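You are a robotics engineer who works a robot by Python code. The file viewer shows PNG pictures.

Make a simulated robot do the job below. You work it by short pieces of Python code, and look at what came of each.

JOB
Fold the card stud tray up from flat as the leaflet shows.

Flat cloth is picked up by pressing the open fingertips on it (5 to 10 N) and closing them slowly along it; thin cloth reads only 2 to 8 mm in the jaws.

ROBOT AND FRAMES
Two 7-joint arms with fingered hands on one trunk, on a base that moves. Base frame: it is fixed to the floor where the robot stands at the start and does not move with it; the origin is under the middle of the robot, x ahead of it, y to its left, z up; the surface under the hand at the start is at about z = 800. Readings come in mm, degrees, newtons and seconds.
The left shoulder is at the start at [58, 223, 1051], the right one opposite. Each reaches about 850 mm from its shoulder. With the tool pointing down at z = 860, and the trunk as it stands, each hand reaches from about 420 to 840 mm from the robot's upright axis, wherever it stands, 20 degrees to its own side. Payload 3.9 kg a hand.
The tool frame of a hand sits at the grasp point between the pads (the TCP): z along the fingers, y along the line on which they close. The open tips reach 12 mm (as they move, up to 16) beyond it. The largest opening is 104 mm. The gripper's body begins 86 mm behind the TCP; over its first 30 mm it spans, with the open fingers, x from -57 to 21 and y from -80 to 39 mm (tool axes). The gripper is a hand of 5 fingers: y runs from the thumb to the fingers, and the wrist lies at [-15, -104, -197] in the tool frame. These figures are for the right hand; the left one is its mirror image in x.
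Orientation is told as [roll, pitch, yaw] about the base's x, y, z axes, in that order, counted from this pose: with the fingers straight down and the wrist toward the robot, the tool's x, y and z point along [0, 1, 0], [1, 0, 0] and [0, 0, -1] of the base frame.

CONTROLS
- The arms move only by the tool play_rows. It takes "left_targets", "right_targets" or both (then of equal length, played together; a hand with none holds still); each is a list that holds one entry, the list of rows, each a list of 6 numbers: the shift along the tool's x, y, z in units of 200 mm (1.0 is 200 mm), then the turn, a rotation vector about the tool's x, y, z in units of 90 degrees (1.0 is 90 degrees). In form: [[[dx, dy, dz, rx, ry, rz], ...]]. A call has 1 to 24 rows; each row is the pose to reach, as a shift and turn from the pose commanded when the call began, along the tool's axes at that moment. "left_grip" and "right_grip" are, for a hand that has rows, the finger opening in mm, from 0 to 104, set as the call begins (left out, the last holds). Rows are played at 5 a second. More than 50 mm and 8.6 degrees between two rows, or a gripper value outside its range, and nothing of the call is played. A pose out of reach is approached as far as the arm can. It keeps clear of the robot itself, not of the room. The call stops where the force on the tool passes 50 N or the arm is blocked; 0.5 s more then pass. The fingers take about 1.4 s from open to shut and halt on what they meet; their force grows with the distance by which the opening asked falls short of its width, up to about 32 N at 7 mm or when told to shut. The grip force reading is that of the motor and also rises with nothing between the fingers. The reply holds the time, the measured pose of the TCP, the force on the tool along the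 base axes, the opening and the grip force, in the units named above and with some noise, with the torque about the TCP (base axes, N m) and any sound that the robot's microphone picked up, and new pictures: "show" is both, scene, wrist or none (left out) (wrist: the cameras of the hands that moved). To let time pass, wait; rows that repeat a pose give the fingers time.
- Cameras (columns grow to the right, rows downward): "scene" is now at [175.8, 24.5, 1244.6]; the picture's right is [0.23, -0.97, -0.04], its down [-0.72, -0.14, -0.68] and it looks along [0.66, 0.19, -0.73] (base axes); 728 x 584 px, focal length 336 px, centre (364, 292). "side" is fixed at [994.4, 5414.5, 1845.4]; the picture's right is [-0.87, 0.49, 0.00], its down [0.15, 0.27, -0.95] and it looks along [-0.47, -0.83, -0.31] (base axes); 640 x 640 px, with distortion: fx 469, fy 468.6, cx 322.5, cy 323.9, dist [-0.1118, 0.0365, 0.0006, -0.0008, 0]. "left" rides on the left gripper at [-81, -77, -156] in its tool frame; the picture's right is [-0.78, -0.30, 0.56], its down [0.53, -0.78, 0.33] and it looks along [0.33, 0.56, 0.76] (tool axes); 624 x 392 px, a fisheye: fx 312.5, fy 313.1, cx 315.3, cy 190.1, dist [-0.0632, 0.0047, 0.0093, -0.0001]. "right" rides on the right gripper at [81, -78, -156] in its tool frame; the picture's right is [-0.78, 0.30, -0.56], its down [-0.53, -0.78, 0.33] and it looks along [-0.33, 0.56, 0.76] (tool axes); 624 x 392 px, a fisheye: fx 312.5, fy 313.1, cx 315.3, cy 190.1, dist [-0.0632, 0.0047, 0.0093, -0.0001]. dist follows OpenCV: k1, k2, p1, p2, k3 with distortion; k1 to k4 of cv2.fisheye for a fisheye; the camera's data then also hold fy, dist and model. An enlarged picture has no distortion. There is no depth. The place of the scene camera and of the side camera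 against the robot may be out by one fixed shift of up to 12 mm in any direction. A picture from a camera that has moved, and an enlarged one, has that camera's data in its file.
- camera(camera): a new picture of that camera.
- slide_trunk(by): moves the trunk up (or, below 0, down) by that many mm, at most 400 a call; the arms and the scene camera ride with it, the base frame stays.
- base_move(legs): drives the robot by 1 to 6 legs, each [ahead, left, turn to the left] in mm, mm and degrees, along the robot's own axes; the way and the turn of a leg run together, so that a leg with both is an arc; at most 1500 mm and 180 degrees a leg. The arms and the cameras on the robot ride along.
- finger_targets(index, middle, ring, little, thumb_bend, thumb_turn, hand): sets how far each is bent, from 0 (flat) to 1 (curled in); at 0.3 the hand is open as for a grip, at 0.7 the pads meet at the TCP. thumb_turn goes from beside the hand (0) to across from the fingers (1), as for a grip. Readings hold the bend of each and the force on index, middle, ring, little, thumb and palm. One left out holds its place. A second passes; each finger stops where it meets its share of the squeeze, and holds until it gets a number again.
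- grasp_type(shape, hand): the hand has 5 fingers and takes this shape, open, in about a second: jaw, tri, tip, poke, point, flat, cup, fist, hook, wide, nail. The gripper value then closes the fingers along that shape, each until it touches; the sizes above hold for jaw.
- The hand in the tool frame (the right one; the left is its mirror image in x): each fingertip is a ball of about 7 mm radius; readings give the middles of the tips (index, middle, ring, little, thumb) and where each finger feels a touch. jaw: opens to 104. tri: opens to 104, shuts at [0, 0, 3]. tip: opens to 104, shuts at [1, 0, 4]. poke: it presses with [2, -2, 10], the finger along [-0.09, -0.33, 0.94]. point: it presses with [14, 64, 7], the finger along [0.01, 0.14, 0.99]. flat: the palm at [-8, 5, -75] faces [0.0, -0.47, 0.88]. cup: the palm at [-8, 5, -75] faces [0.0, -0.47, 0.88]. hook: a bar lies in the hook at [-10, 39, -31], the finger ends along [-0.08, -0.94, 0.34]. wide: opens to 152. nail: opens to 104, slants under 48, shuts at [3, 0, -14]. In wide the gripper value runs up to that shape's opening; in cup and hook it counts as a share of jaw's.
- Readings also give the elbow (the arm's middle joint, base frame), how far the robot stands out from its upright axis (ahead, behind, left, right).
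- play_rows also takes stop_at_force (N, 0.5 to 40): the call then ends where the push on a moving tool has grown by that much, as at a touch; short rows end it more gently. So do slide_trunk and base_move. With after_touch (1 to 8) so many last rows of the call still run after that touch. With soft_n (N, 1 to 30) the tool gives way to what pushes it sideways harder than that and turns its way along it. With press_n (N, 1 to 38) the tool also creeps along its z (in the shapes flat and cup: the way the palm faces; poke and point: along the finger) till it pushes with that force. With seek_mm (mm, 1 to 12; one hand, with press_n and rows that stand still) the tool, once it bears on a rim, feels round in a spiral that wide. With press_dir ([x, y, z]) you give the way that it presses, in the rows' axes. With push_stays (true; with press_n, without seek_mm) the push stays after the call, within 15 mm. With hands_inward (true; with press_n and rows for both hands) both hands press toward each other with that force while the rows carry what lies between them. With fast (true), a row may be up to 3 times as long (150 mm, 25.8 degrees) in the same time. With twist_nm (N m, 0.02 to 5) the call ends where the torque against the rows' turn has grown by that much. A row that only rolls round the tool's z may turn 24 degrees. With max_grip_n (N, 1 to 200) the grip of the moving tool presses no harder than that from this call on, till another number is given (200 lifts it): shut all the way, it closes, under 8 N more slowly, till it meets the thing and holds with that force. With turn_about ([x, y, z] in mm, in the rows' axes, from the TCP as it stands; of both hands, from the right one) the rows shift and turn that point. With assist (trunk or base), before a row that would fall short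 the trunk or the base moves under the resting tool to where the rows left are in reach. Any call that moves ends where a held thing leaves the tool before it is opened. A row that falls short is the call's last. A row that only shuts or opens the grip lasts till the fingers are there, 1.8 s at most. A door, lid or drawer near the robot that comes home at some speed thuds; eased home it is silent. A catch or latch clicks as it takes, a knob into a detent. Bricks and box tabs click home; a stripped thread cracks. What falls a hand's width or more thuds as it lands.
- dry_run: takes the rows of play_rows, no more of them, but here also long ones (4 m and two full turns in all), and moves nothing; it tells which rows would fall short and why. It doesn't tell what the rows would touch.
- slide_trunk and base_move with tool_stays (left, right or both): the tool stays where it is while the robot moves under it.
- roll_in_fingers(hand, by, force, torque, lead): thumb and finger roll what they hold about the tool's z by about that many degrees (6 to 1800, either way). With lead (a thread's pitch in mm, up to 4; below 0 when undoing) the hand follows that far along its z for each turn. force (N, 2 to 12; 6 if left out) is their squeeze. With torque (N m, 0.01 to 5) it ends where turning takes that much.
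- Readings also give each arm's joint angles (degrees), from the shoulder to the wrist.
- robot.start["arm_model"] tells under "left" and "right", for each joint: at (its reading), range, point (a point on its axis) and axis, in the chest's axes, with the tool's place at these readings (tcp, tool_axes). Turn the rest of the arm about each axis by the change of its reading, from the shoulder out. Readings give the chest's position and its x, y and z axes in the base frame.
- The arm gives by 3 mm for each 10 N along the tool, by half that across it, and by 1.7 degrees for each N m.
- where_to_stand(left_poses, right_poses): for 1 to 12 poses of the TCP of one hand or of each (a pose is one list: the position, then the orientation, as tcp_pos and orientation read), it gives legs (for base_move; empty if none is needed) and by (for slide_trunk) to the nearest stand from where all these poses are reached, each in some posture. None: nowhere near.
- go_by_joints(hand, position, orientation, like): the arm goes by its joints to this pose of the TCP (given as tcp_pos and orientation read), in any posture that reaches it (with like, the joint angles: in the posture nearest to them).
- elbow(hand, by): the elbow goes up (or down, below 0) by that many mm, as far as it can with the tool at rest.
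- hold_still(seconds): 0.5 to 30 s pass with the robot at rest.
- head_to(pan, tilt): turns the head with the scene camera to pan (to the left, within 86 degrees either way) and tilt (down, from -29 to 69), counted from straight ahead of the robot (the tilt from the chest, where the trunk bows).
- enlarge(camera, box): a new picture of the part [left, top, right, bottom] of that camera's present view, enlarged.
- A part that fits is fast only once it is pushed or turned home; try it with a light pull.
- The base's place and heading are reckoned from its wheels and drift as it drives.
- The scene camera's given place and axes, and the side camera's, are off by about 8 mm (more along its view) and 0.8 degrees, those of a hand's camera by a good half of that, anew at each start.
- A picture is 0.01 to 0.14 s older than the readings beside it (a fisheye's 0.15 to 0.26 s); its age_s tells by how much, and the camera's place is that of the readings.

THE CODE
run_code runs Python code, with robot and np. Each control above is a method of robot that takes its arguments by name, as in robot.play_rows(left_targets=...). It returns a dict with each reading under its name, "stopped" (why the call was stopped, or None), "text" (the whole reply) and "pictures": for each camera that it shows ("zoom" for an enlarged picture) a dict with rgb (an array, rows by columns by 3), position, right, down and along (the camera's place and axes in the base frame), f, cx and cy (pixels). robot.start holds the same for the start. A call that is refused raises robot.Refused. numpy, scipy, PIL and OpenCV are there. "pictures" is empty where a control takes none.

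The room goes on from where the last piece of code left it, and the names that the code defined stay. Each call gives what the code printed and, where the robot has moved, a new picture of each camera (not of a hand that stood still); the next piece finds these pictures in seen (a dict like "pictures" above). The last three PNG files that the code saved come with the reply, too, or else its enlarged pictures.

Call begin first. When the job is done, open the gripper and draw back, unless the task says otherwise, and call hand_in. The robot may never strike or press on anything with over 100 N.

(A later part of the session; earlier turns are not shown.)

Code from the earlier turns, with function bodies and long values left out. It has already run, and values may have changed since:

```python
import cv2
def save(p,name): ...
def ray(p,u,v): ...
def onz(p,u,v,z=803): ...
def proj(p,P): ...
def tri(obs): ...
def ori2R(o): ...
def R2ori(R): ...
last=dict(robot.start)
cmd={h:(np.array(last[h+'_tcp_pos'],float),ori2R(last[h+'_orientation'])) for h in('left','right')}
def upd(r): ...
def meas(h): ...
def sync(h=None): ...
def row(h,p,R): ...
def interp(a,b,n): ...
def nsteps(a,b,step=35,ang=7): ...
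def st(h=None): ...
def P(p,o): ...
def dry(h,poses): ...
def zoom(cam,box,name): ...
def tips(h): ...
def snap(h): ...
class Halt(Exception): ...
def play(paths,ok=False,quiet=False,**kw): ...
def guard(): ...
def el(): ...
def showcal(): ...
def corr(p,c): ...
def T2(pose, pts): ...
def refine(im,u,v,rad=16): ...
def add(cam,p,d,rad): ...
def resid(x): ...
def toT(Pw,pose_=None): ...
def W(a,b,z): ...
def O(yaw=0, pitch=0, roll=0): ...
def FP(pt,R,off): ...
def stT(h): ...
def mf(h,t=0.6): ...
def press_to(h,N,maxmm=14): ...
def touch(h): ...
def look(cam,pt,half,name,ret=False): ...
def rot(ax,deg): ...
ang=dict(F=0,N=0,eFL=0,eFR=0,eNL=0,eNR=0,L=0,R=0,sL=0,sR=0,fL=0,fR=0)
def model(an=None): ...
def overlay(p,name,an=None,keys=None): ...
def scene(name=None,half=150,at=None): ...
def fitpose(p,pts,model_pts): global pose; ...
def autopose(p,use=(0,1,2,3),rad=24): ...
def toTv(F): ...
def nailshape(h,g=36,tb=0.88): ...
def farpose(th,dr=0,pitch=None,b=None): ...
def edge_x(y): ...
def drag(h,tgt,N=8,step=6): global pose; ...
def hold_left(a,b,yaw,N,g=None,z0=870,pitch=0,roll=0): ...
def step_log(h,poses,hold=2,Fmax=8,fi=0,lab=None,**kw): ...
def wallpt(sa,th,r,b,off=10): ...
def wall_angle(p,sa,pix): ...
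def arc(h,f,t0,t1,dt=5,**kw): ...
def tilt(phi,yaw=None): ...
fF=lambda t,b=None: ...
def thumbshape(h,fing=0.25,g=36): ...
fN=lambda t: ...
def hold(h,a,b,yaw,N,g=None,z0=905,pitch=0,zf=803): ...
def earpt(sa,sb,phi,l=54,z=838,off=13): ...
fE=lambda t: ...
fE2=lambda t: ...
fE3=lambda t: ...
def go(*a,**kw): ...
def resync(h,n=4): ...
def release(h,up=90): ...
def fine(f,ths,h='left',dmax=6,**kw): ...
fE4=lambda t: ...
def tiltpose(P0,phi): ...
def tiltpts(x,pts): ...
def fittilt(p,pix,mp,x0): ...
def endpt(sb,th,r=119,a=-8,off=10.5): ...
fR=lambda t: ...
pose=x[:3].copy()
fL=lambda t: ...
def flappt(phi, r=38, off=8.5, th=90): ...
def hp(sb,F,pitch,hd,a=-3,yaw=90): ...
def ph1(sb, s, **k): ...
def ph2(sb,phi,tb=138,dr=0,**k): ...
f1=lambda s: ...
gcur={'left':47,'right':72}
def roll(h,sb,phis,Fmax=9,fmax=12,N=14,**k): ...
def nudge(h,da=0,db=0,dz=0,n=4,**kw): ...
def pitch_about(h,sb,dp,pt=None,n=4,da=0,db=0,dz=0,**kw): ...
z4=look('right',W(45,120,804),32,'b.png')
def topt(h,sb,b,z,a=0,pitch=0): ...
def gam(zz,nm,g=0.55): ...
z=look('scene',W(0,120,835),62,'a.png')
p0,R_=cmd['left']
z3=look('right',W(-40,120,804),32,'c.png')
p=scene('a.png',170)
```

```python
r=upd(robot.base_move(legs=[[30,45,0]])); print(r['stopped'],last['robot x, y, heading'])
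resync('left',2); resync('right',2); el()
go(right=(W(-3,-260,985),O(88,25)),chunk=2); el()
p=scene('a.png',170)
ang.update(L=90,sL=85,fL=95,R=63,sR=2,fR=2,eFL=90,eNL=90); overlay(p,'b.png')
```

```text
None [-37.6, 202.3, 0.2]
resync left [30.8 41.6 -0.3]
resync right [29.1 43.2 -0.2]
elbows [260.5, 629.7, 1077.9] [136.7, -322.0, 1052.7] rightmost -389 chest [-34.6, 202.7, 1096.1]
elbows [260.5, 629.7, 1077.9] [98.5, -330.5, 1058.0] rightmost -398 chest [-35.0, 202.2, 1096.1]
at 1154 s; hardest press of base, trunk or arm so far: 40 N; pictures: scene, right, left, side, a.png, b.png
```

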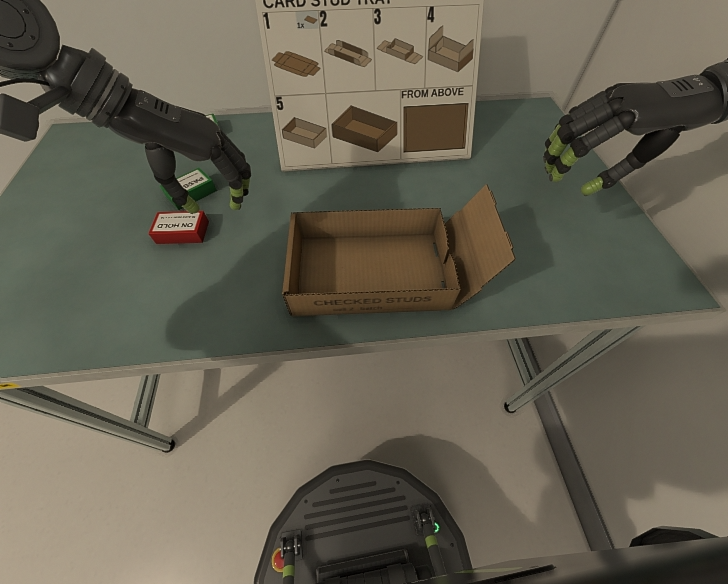

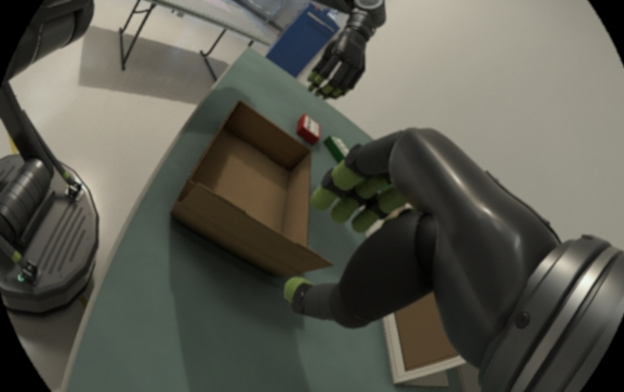

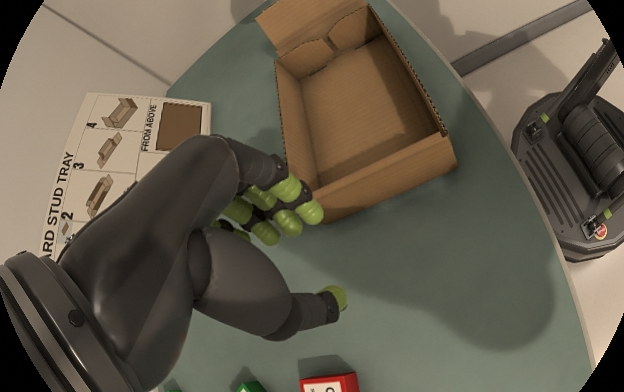

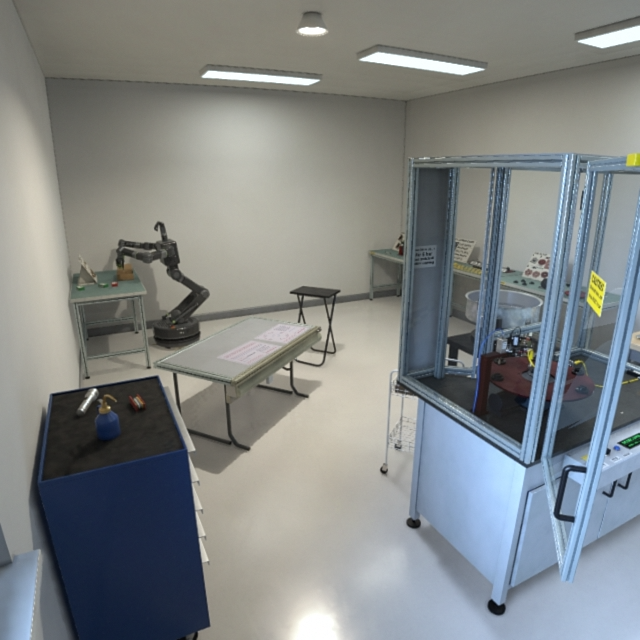

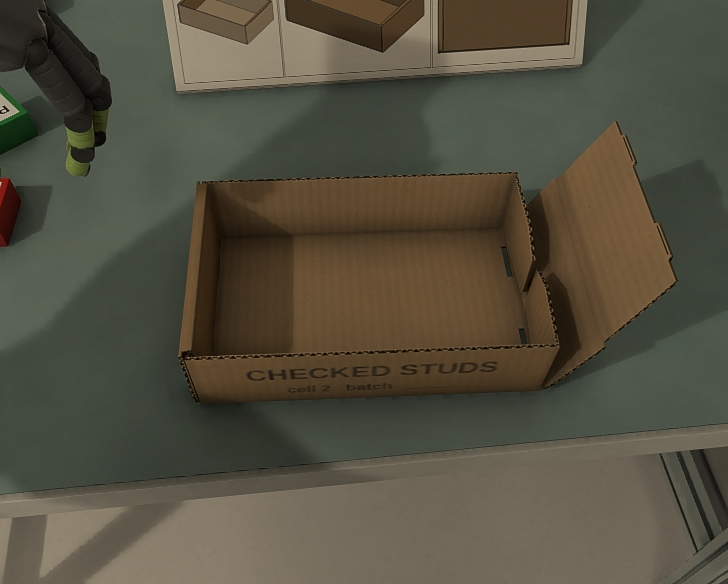

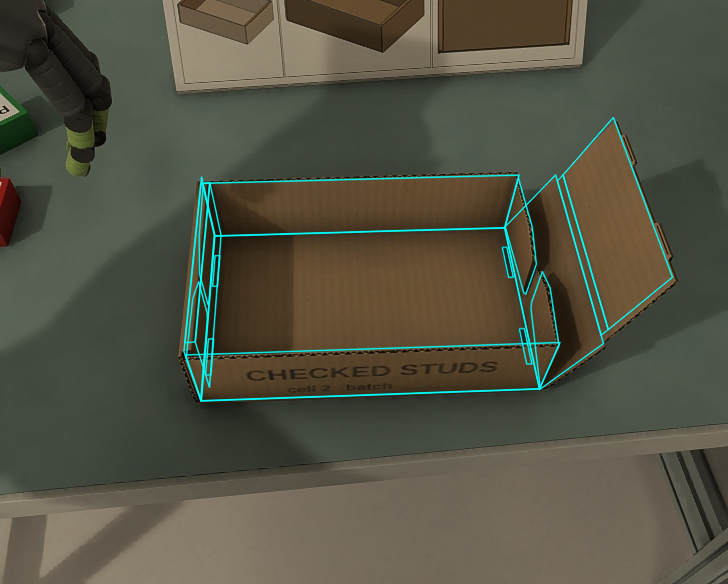

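```python
pose=pose+[0,1,0]
go(left=(W(-14,46,950),O(-80,0)),chunk=3,left_grip=72); gcur['left']=72
hold('left',-14,46,-80,25,z0=905)
f1=lambda s:ph1(-1,s)
dry('right',[f1(s) for s in (-42,-25,-10,0,30,60,90)]+[ph2(-1,ph)[0] for ph in (110,130,150,170,180)])
q=f1(-42); go(right=(q[0]+(W(0,-15,0)-W(0,0,0))+[0,0,60],q[1]),step=15,chunk=2); el()
go(right=(q[0]+(W(0,-12,0)-W(0,0,0))+[0,0,10],q[1]),step=12,chunk=2); el()
go(right=q,step=5,stop_at_force=3); print(toT(tips('right')))
p=scene('a.png',170); overlay(p,'b.png')
```

```text
hold [-15.3  45.7 815.2] [-0.3, 0.6, 23.9] [8.3, 3.2, 0.1, 0.0, 12.9, 0.0]
elbows [300.4, 547.6, 1015.4] [98.5, -330.0, 1057.4] rightmost -398 chest [-35.7, 202.0, 1095.4]
every row is in reach
right fingertips at the last pose, as now bent (base frame): [[418.0, 30.0, 824.0], [435.0, 29.0, 824.0], [451.0, 28.0, 828.0], [468.0, 29.0, 840.0], [417.0, -31.0, 830.0]]
elbows [300.4, 547.6, 1015.4] [99.2, -327.6, 1027.8] rightmost -396 chest [-35.5, 201.9, 1095.4]
elbows [300.5, 544.7, 1016.5] [99.7, -323.5, 1012.4] rightmost -393 chest [-35.5, 202.8, 1096.5]
[[  -9.5 -208.3  880.9]
 [   7.1 -207.9  882. ]
 [  23.4 -209.6  884. ]
 [  39.8 -215.7  896. ]
 [  -3.8 -256.9  844.6]]
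at 1174 s; hardest press of base, trunk or arm so far: 40 N; pictures: scene, right, left, side, a.png, b.png
```

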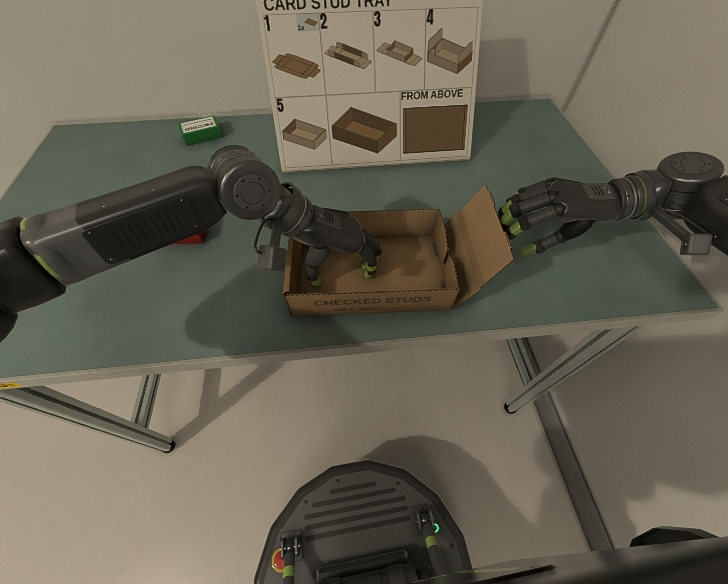

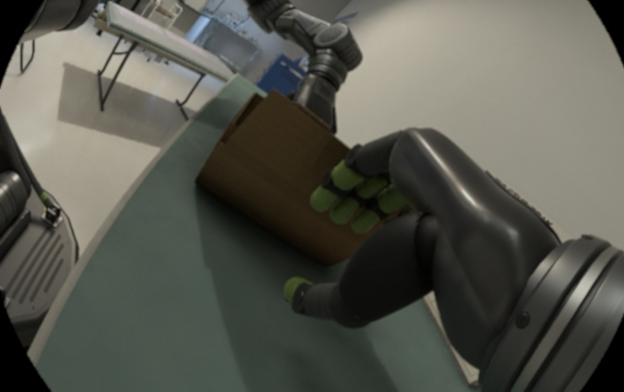

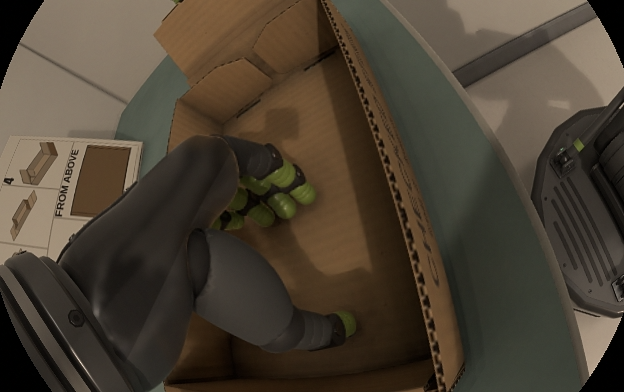

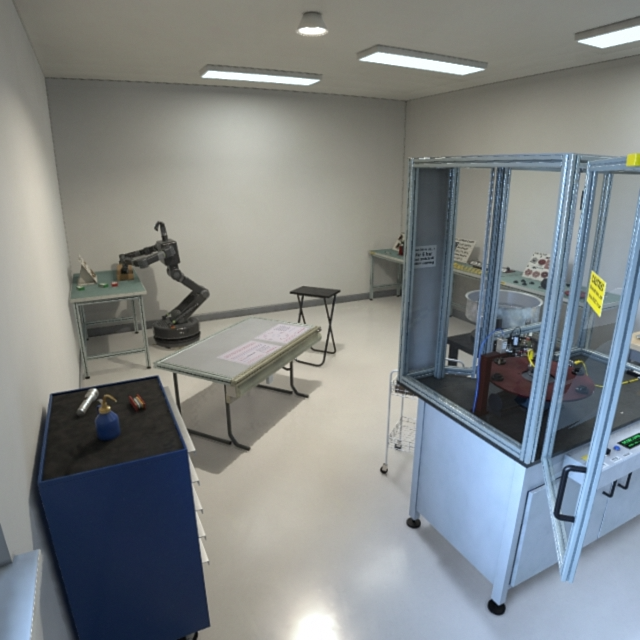

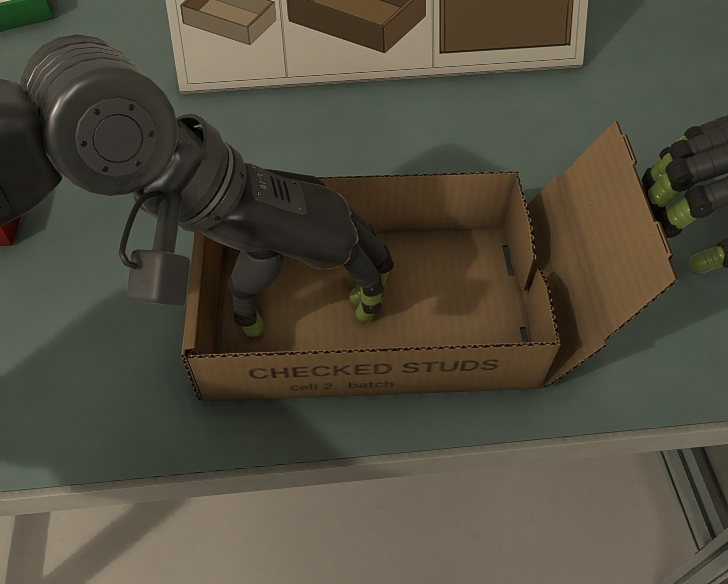

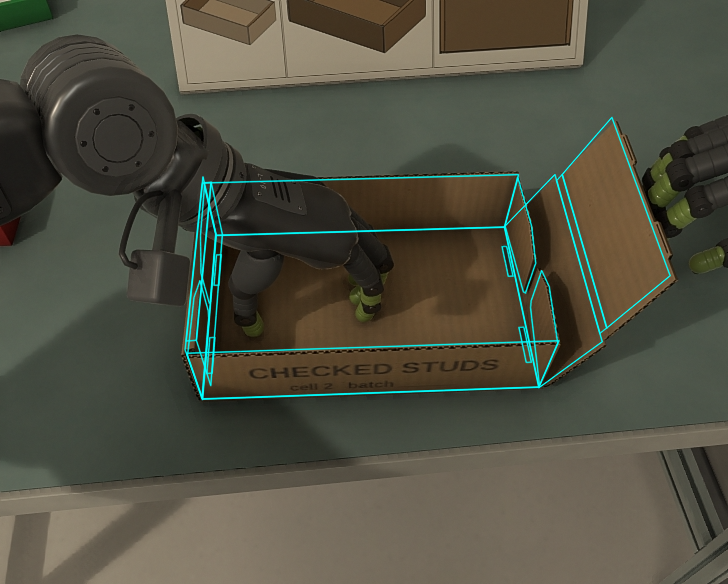

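```python
fine(f1,[-36,-28,-20,-12,-5,0,15,30,45,55,65,73,80,85,90],h='right',fi=0,Fmax=7,dmax=16)
print(toT(tips('right'))); el()
p=scene('a.png',130,at=W(0,-70,840))
```

```text
-36 tip [  -9.7 -199.   886. ] F [ 0.3 -0.2 -0.3] ff [0.0, 0.1, 0.0, 0.0, 0.0, 0.0] t [] | other [-1.   0.9 24.3]
-28 tip [ -11.3 -187.2  898.1] F [0.5 0.9 0. ] ff [0.0, 0.1, 0.0, 0.1, 0.0, 0.1] t [] | other [-0.4  1.1 24.2]
-20 tip [  -8.5 -172.8  905.2] F [ 1.1 -0.7 -0.1] ff [0.0, 0.4, 0.0, 0.0, 0.0, 0.0] t [[-10.7, 50.4, -4.1]] | other [-1.1  0.7 24.1]
-12 tip [ -10.4 -156.8  909.6] F [ 0.  -1.3 -0.5] ff [0.0, 0.5, 0.1, 0.1, 0.0, 0.1] t [[-11.2, 49.7, -2.8]] | other [ 0.1  1.1 24.9]
-5 tip [ -10.5 -144.7  912.2] F [ 0.7 -0.6 -0.7] ff [0.0, 0.4, 0.0, 0.0, 0.0, 0.1] t [[-10.6, 49.4, -2.4]] | other [-0.6  0.5 24.7]
0 tip [  -9.6 -135.8  913.9] F [-0.6 -0.6  0.4] ff [0.1, 0.5, 0.1, 0.0, 0.1, 0.0] t [[-10.9, 49.7, -1.9]] | other [-1.4  1.8 24.3]
15 tip [  -9.5 -125.8  914.5] F [ 0.  -0.9 -0.6] ff [0.1, 1.4, 0.0, 0.0, 0.1, 0.0] t [[-7.2, 36.9, 7.6]] | other [-0.8  0.7 24.4]
30 tip [  -8.5 -114.7  913.4] F [ 0.7 -2.4  0.4] ff [2.0, 0.4, 0.0, 0.0, 0.1, 0.0] t [[9.5, 30.3, 11.7], [-11.1, 33.2, 10.1]] | other [-0.9  1.7 24.5]
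45 tip [  -9.2 -103.3  908.7] F [ 0.1 -3.2  1.6] ff [2.8, 0.1, 0.0, 0.1, 0.0, 0.0] t [[10.3, 30.4, 12.3]] | other [-1.1  1.7 23.8]
55 tip [ -8.8 -96.6 906.1] F [ 0.2 -2.5  1.5] ff [2.8, 0.1, 0.0, 0.0, 0.0, 0.0] t [[9.6, 34.3, 12.5]] | other [-0.4  0.7 24.3]
65 tip [-10.4 -89.5 901.8] F [ 0.9 -2.3  1.4] ff [1.4, 1.0, 0.1, 0.0, 0.1, 0.0] t [[9.6, 34.2, 11.3], [-6.5, 29.5, 12.6]] | other [-0.4  0.2 24.3]
73 tip [-10.  -89.  894.4] F [-1.1 -1.   2.6] ff [0.4, 2.3, 0.1, 0.0, 0.0, 0.0] t [[9.7, 31.8, 11.3], [-8.1, 28.4, 12.5]] | other [ 0.7  0.7 23. ]
80 tip [ -9.4 -87.8 890.5] F [-0.7 -1.   2.5] ff [0.0, 2.6, 0.1, 0.0, 0.1, 0.1] t [[-10.8, 30.3, 11.5]] | other [ 0.3  1.  23.4]
85 tip [ -9.6 -86.1 887.6] F [-0.  -0.7  1.2] ff [0.0, 2.1, 0.0, 0.0, 0.1, 0.0] t [[-10.7, 29.3, 11.5]] | other [-1.2  0.8 24.4]
90 tip [-10.1 -84.5 884.8] F [ 0.1 -1.2  2.6] ff [0.0, 2.5, 0.0, 0.1, 0.6, 0.0] t [[-10.7, 29.8, 11.1], [-0.6, -25.4, 6.8]] | other [-0.9  1.4 23.6]
[[ -10.1  -84.5  884.8]
 [   7.1  -83.4  884.5]
 [  23.1  -85.6  887.4]
 [  39.5  -90.5  899.8]
 [  -4.3 -136.4  852.8]]
elbows [300.0, 548.3, 1015.1] [136.1, -302.8, 996.2] rightmost -381 chest [-35.5, 201.7, 1095.9]
at 1185 s; hardest press of base, trunk or arm so far: 40 N; pictures: scene, right, side, a.png
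```

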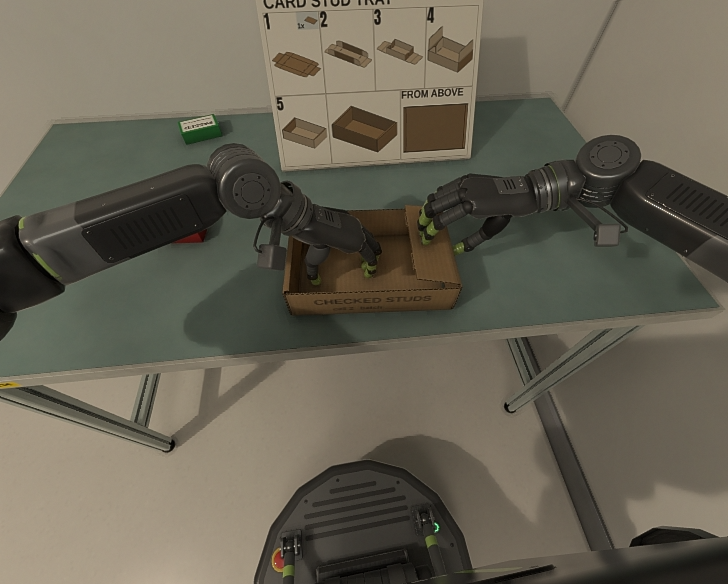

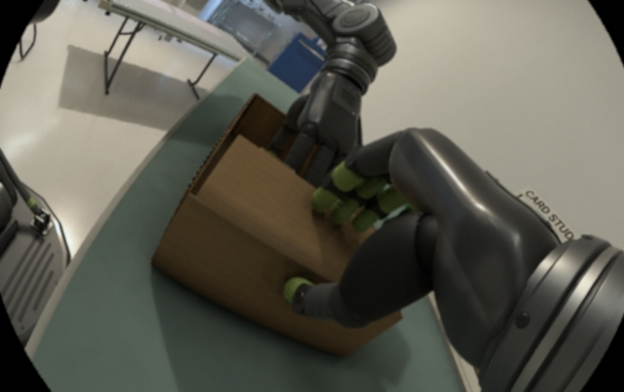

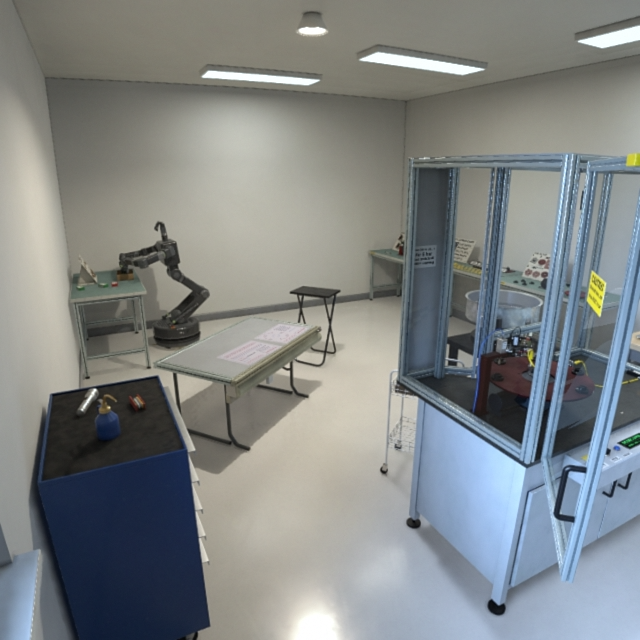

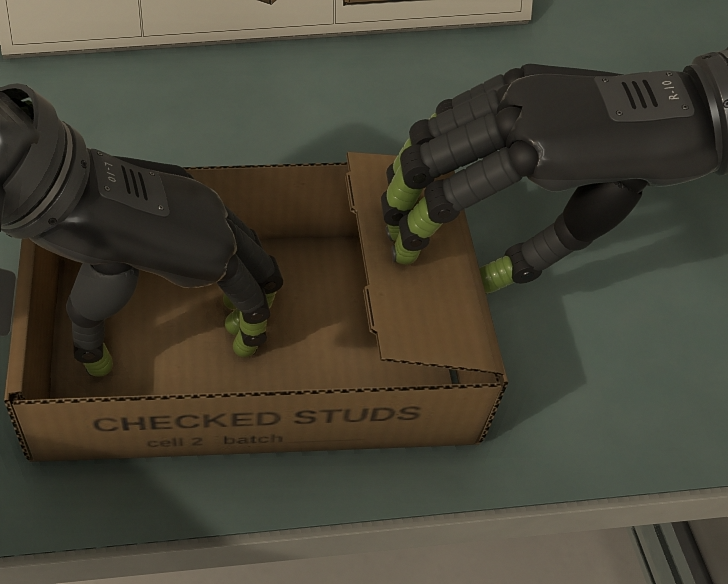

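```python
try:
    roll('right',-1,[95,100,105,110,120,130],tb=138)
    roll('right',-1,[136,143,150,157],tb=137.5)
finally:
    p=scene('a.png',130,at=W(0,-70,840))
    z3=look('left',W(-20,-112,815),100,'c.png'); gam(z3,'c.png',0.7)
```

```text
95 op 47.2 idx [-10.4 -83.6 880.5] th [  -4.8 -137.2  851.3] F [ 0.6 -1.3  2.5] ff [0.0, 2.5, 0.1, 0.0, 0.3, 0.1] | other [-0.5  0.8 23.9] 
100 op 47.2 idx [ -9.4 -82.2 877. ] th [  -3.1 -138.1  850. ] F [-0.3 -1.   2.1] ff [0.0, 2.3, 0.0, 0.0, 0.2, 0.0] | other [-0.2  0.8 24.1] 
105 op 47.2 idx [ -8.7 -81.4 873.1] th [  -2.5 -138.5  848.6] F [-0.6 -0.8  2. ] ff [0.0, 1.6, 0.1, 0.0, 0.5, 0.0] | other [-0.6  1.  23.8] 
110 op 47.3 idx [-11.6 -79.8 869.3] th [  -3.8 -138.4  847. ] F [ 0.3 -0.   2.3] ff [0.0, 1.9, 0.0, 0.0, 0.1, 0.0] | other [-0.5  0.8 23.9] 
120 op 40.7 idx [ -8.4 -84.4 860.7] th [  -2.1 -137.4  846.5] F [ 0.1 -2.5  3. ] ff [0.3, 1.9, 0.0, 0.0, 1.2, 0.0] | other [-0.5  0.6 24.2] 
130 op 42.0 idx [ -9.9 -82.5 854.4] th [  -3.3 -137.9  842.9] F [ 0.8 -0.4  2. ] ff [0.0, 1.9, 0.0, 0.1, 0.3, 0.0] | other [-0.4  0.3 24.3] 
136 op 37.3 idx [ -8.7 -86.7 848.2] th [  -2.8 -136.8  840.1] F [-0.1 -1.9  3.4] ff [1.4, 1.0, 0.2, 0.0, 5.7, 0.0] | other [-0.3  1.2 23.9] 
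143 op 31.6 idx [ -8.8 -91.6 844.7] th [  -2.4 -138.2  839.5] F [-0.4 -2.9  4.5] ff [1.7, 0.1, 1.1, 0.0, 3.1, 0.0] | other [-0.5  0.8 23.9] 
150 op 30.4 idx [ -9.5 -93.3 841.2] th [  -3.2 -136.1  837.8] F [-0.4 -3.7  5.3] ff [1.4, 1.0, 0.2, 0.1, 3.1, 0.1] | other [-0.4  1.1 23.9] 
157 op 28.0 idx [ -9.4 -95.6 837.7] th [  -4.  -136.2  837.6] F [-0.2 -3.9  4. ] ff [1.5, 0.4, 0.4, 0.1, 3.1, 0.0] | other [-0.4  0.9 23.9]
at 1197 s; hardest press of base, trunk or arm so far: 40 N; pictures: scene, right, side, a.png, c.png
```

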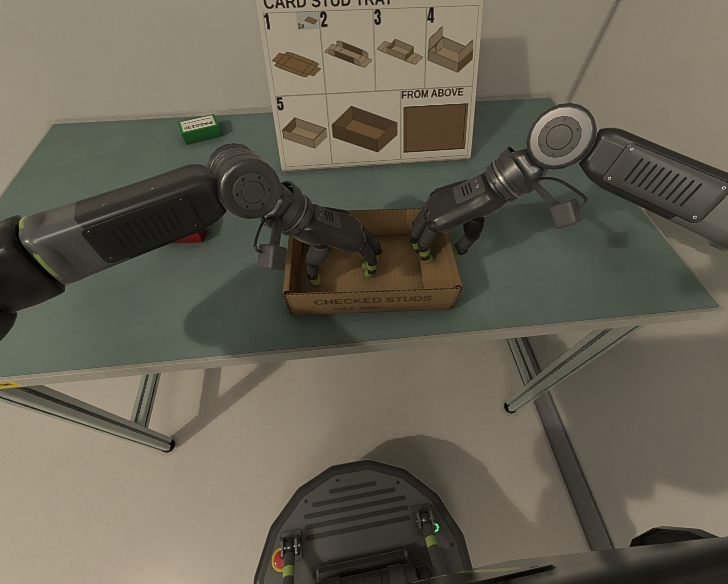

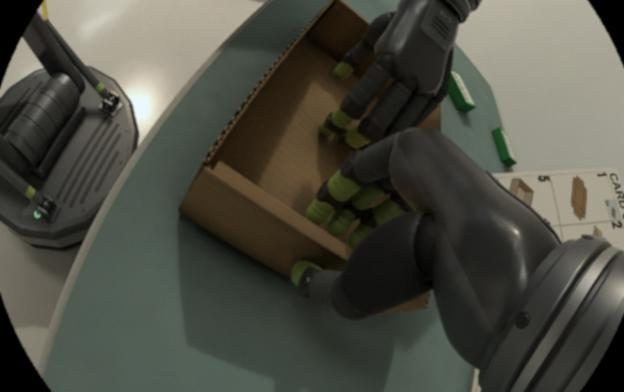

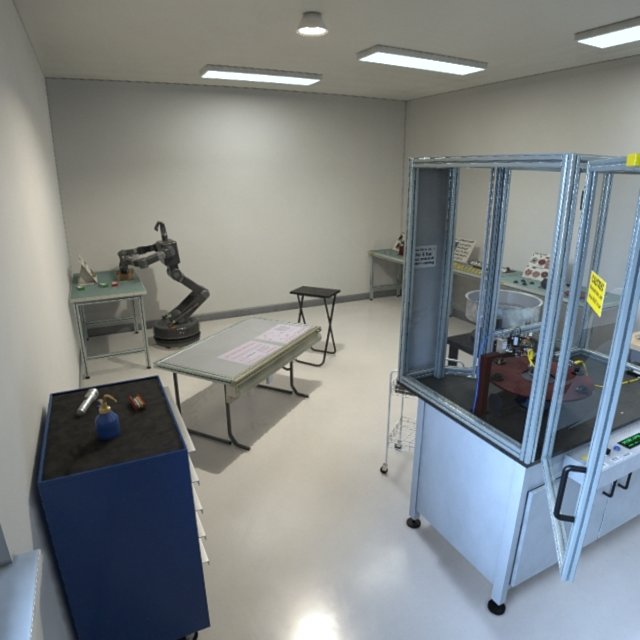

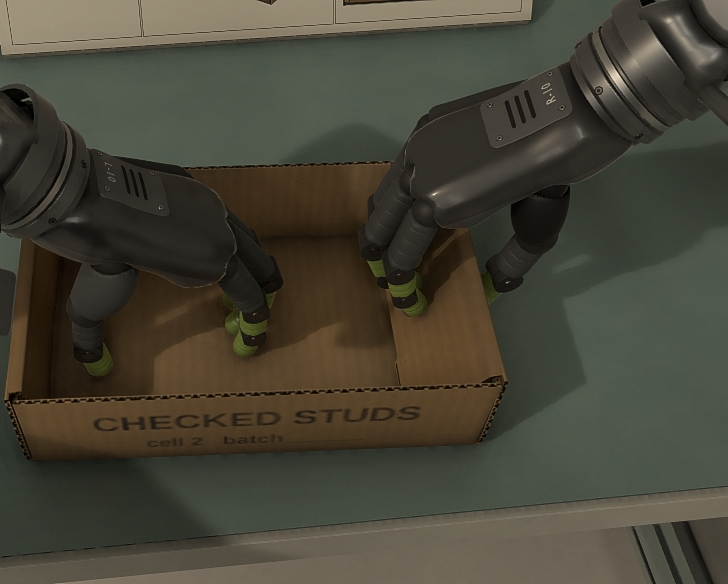

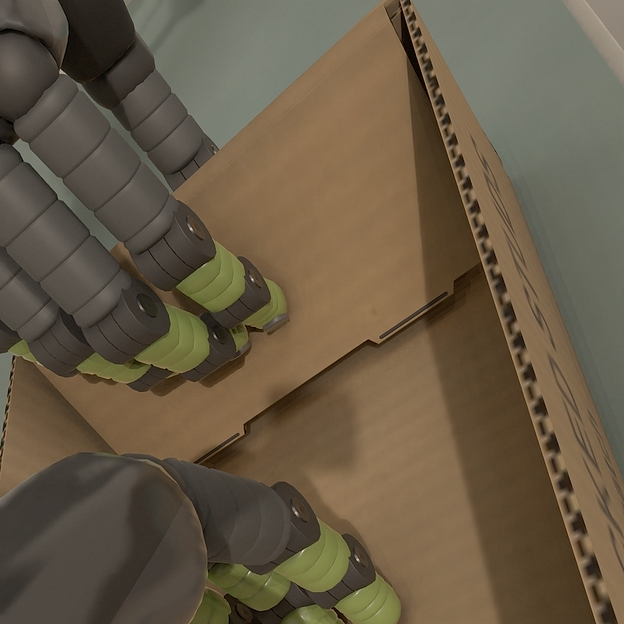

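```python
roll('right',-1,[165,171],tb=137.5,N=16,fmax=20,Fmax=12)
pitch_about('right',-1,-2,db=-1.5,dz=1.5,left_grip=None) if False else pitch_about('right',-1,-2,db=-1.5,dz=1.5,n=6,right_grip=8,max_grip_n=17)
gcur['right']=8
for i in range(6):
    F=nudge('right',dz=1.5)
    if F[2]<0.8: break
z3=look('left',W(-45,-112,806),45,'c.png'); gam(z3,'c.png',0.7)
z=look('scene',W(-60,-118,835),50,'a.png'); gam(z,'a.png',0.7)
```

```text
165 op 22.9 idx [  -8.2 -106.1  834.9] th [  -2.4 -138.5  836.3] F [ 0.  -5.8  7.1] ff [2.1, 0.3, 0.5, 0.1, 7.1, 0.0] | other [-0.1  0.7 23.8] 
171 op 21.5 idx [  -8.  -105.6  833.4] th [  -3.  -136.3  835.5] F [-0.5 -1.6  8.2] ff [8.1, 3.8, 1.5, 0.0, 13.3, 0.0] | other [ 0.3  0.5 23.8] 
op 21.6 idx [  -8.2 -105.8  833.2] th [  -3.1 -136.3  836.2] F [-0.2  0.5  6.7] T [0.2 0.  0. ] ff [9.0, 4.7, 1.5, 0.0, 13.1, 0.0] | other [-0.3  0.5 23.8]
op 21.5 idx [  -8.3 -106.   833.3] th [  -3.2 -136.6  836.3] F [0.6 1.3 4.7] ff [9.0, 4.3, 1.8, 0.0, 12.3, 0.1] | other [-0.9  0.1 24.1]
op 21.5 idx [  -8.4 -106.3  833.4] th [  -3.2 -136.9  836.4] F [0.8 1.9 2.7] ff [8.8, 4.2, 1.7, 0.1, 12.0, 0.0] | other [-0.9  0.4 24. ]
op 21.2 idx [  -8.3 -107.5  834.9] th [  -2.2 -136.7  837.9] F [ 1.1  1.9 -0.1] ff [7.8, 4.4, 1.2, 0.0, 11.3, 0.0] | other [-1.   0.5 24.3]
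at 1203 s; hardest press of base, trunk or arm so far: 40 N; pictures: scene, right, side, c.png, a.png
```

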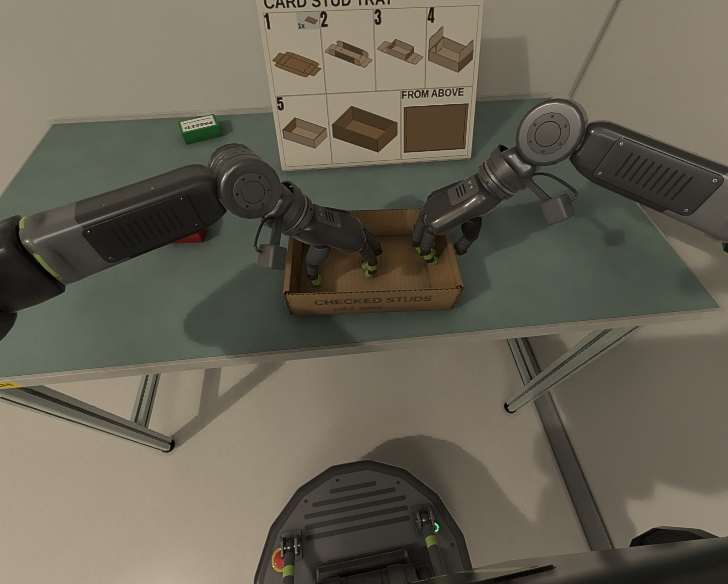

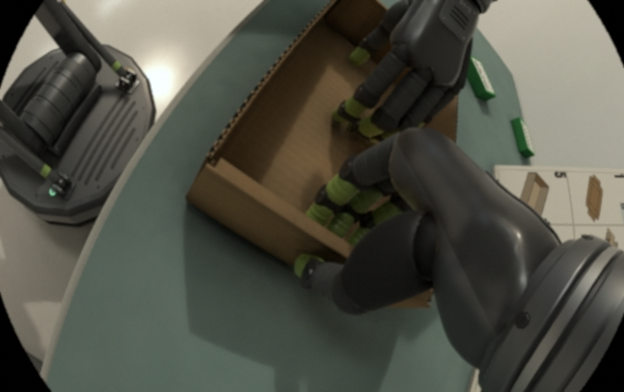

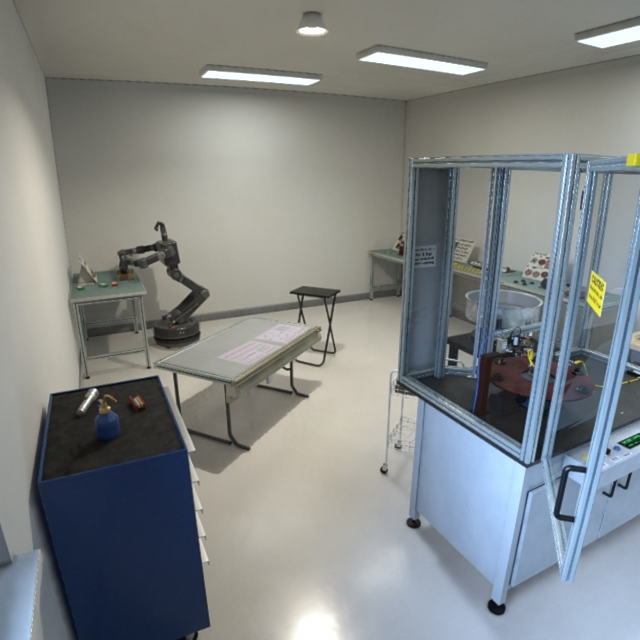

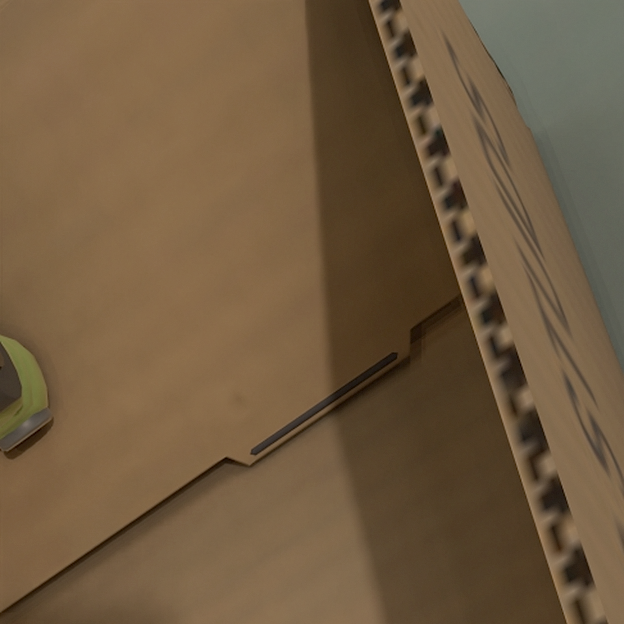

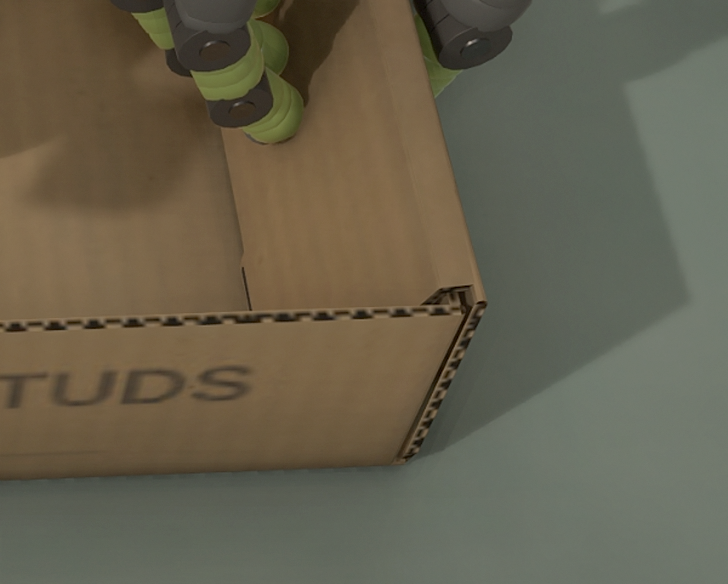

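```python
F=nudge('right',n=7,dz=1.0,db=-1,right_grip=4,max_grip_n=24); gcur['right']=4
for i in range(4):
    pitch_about('right',-1,3.5)
z3=look('left',W(-45,-112,806),45,'c.png'); gam(z3,'c.png',0.7)
z=look('scene',W(-60,-118,835),50,'a.png'); gam(z,'a.png',0.7)
print(last['right_touch'])
```

```text
op 15.7 idx [  -8.9 -107.9  833.6] th [  -3.3 -136.8  837.6] F [-0.3  2.4 -0.2] ff [11.9, 6.9, 1.8, 0.0, 18.4, 0.0] | other [-1.1  0.3 24.2]
op 15.1 idx [  -9.1 -108.2  834.5] th [  -4.1 -136.6  836.9] F [-0.5  1.6 -0.2] T [0.1 0.  0.1] ff [10.9, 5.9, 1.9, 0.1, 18.5, 0.1] | other [-1.1  0.7 24.5]
op 14.4 idx [  -8.4 -107.2  835.6] th [  -3.5 -135.8  836.2] F [-0.4  0.3 -0.2] T [-0.  0.  0.] ff [8.6, 5.2, 1.6, 0.0, 17.5, 0.0] | other [-1.   1.  24.6]
op 14.5 idx [  -8.  -108.6  838.4] th [  -3.  -137.1  836.9] F [-0.   0.6 -2.3] T [ 0.  -0.   0.1] ff [8.5, 5.2, 2.0, 0.1, 17.6, 0.0] | other [-1.5  1.  24.9]
op 13.1 idx [  -9.9 -111.4  839.2] th [  -1.7 -136.2  836. ] F [-0.   1.5 -2. ] T [-0.1  0.   0.1] ff [9.6, 6.1, 1.6, 0.6, 19.4, 0.1] | other [-1.9  1.1 24.8]
[[8.1, 9.1, 4.0], [-11.9, 8.1, 3.5], [-27.3, 7.7, -0.5], [-42.9, 6.1, -11.2], [0.5, -9.0, 3.1]]
at 1209 s; hardest press of base, trunk or arm so far: 40 N; pictures: scene, right, side, c.png, a.png
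```

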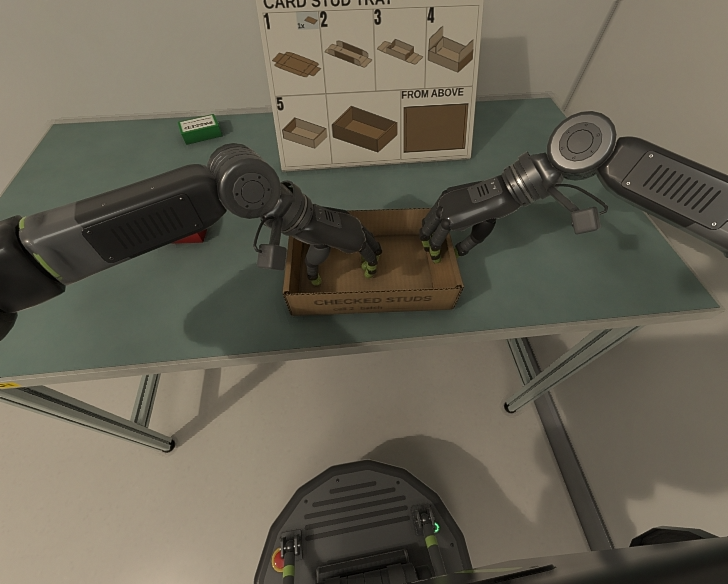

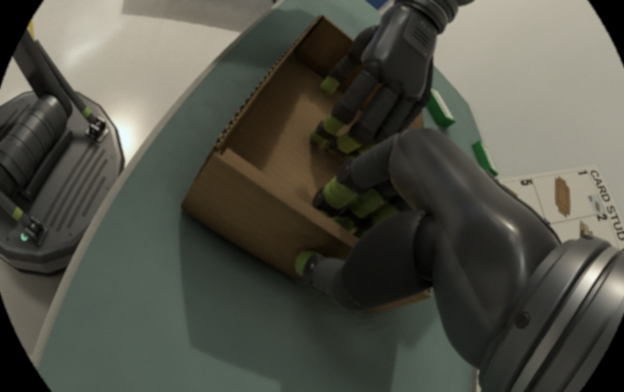

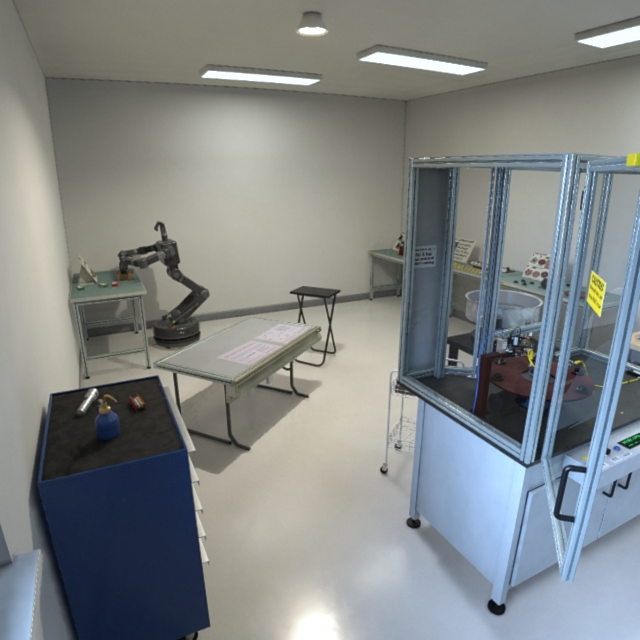

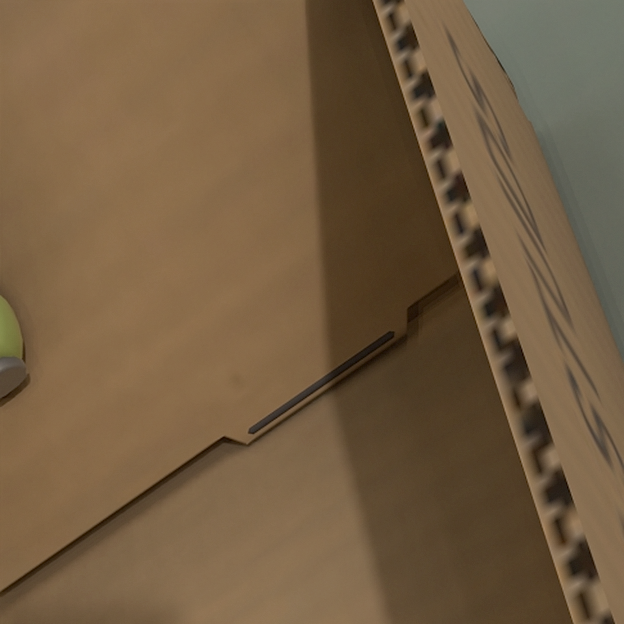

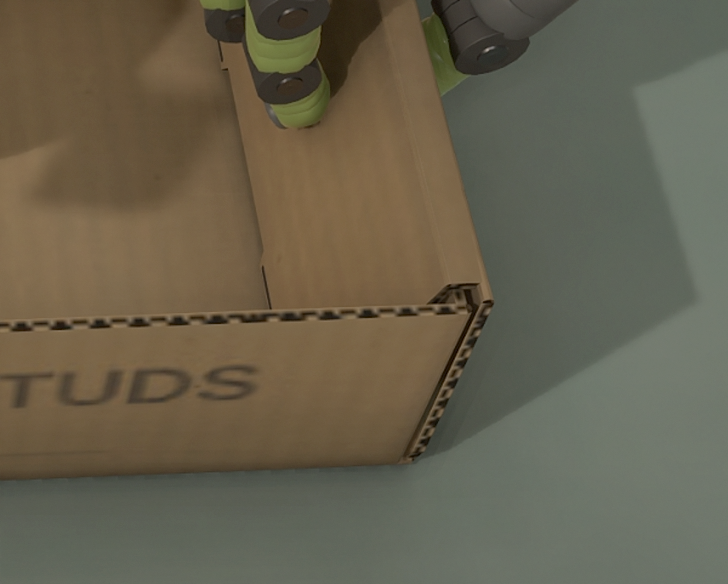

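```python
pitch_about('right',-1,2,n=7,db=-1.0,dz=-0.5,right_grip=0,max_grip_n=30); gcur['right']=0
print(last['right_touch'])
nudge('right',n=4)
z3=look('left',W(-45,-112,806),45,'c.png'); gam(z3,'c.png',0.7)
z=look('scene',W(-60,-118,835),50,'a.png'); gam(z,'a.png',0.7)
print(last['right_touch'])
```

```text
op 9.9 idx [ -11.1 -112.4  840.8] th [  -2.6 -135.9  837.2] F [ 0.6  2.1 -2.7] T [-0.1  0.   0.1] ff [13.7, 7.3, 2.2, 2.3, 24.8, 0.1] | other [-1.9  0.4 25. ]
[[9.1, 6.5, 4.2], [-10.2, 6.4, 3.5], [-27.2, 7.2, -1.1], [-41.7, 6.2, -12.0], [1.0, -9.1, 3.3]]
op 9.1 idx [ -11.7 -113.2  840.5] th [  -2.5 -135.9  837.3] F [ 1.6  2.6 -1.8] ff [15.1, 7.1, 2.0, 2.4, 25.2, 0.1] | other [-2.2  0.4 25.1]
[[10.8, 6.3, 3.6], [-10.3, 6.3, 2.4], [-26.3, 6.2, -1.0], [-41.6, 5.7, -11.8], [2.0, -9.4, 4.5]]
at 1212 s; hardest press of base, trunk or arm so far: 40 N; pictures: scene, right, side, c.png, a.png
```

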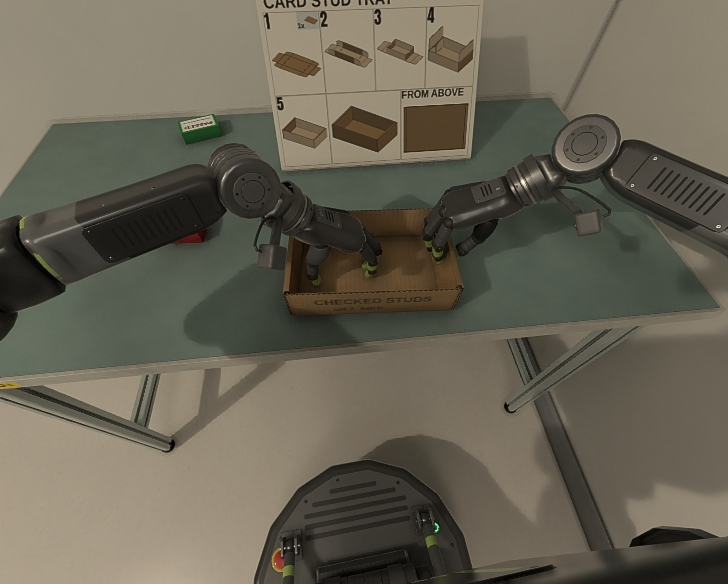

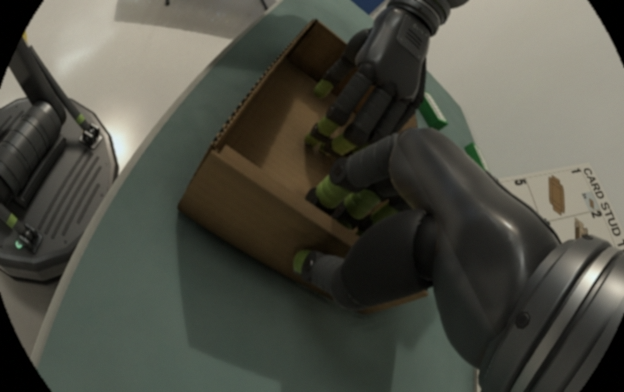

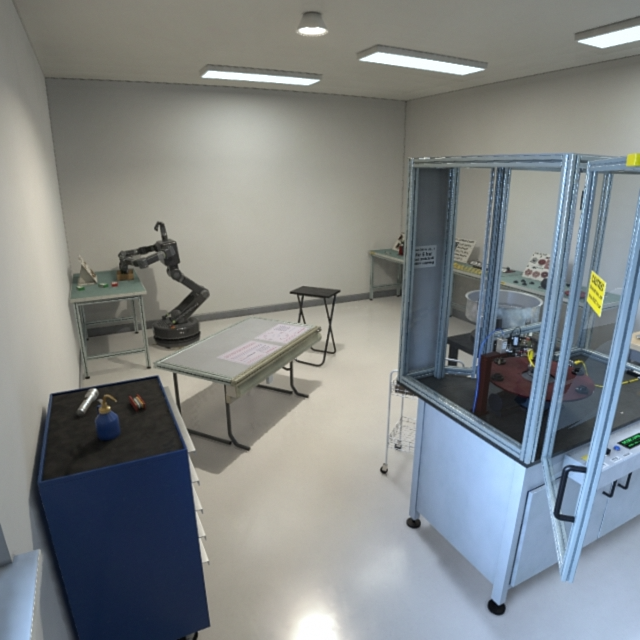

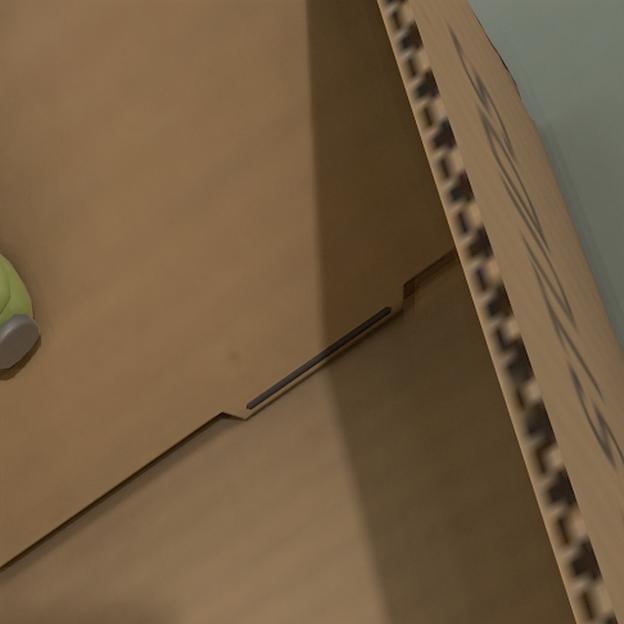

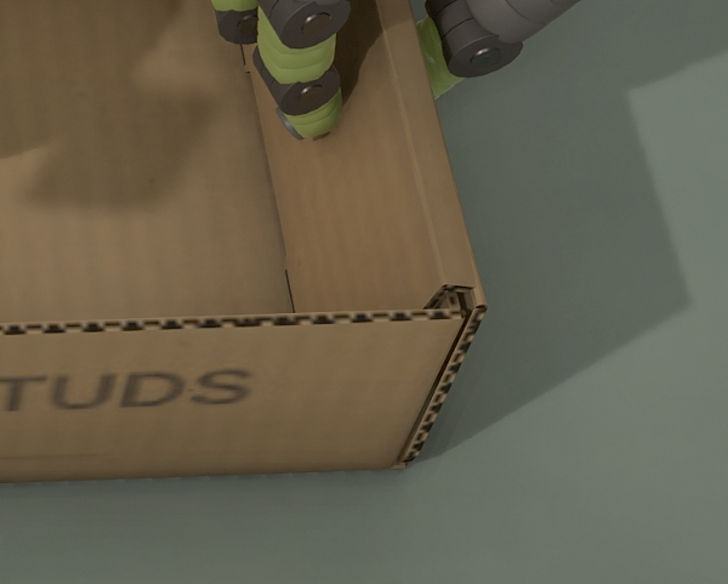

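```python
for uv in [(247,418),(401,311)]: print('tab',toT(onz(z3,*uv,803)))
pitch_about('right',-1,3,n=6,dz=-0.7,right_grip=0,max_grip_n=200); print(last['right_touch'])
for i in range(2):
    th_=last['right_touch'][0][1]-last['right_touch'][4][1]
    if th_<10.5: break
    pitch_about('right',-1,3,n=5,dz=-0.7); print(last['right_touch'])
z3=look('left',W(-45,-112,806),45,'c.png'); gam(z3,'c.png',0.7)
z=look('scene',W(-60,-118,835),50,'a.png'); gam(z,'a.png',0.7)
```

```text
tab [ -31.  -110.5  803. ]
tab [ -58.7 -110.4  803. ]
op 9.0 idx [ -10.3 -114.1  843.4] th [  -2.8 -136.3  837.5] F [-0.1  0.1 -1.4] T [-0.1  0.   0.1] ff [14.3, 6.7, 1.8, 3.0, 26.1, 0.1] | other [-1.7  0.5 24.8]
[[7.5, 6.4, 3.2], [-10.3, 5.4, 2.0], [-27.1, 5.7, -1.7], [-42.7, 7.3, -13.3], [1.3, -7.8, 4.0]]
op 9.1 idx [  -8.3 -114.3  843.1] th [  -1.9 -136.1  837.6] F [-0.4  0.5  0.1] T [-0.2 -0.   0.3] ff [11.8, 7.1, 3.1, 4.0, 27.0, 0.1] | other [-1.5  0.4 24.5]
[[5.3, 6.4, 2.1], [-9.4, 6.0, 0.7], [-27.1, 6.0, -0.5], [-43.0, 7.2, -13.7], [-0.2, -7.2, 5.2]]
op 9.0 idx [  -8.6 -114.7  843.5] th [  -2.1 -136.2  837.1] F [-1.  -1.   0.2] T [-0.3  0.   0.3] ff [11.1, 6.4, 3.4, 5.1, 28.0, 0.0] | other [-1.   1.  24.3]
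[[5.0, 5.0, 1.9], [-10.2, 4.1, 1.5], [-27.4, 6.0, -0.8], [-43.2, 8.4, -12.7], [0.3, -8.4, 4.1]]
at 1216 s; hardest press of base, trunk or arm so far: 40 N; pictures: scene, right, side, c.png, a.png
```

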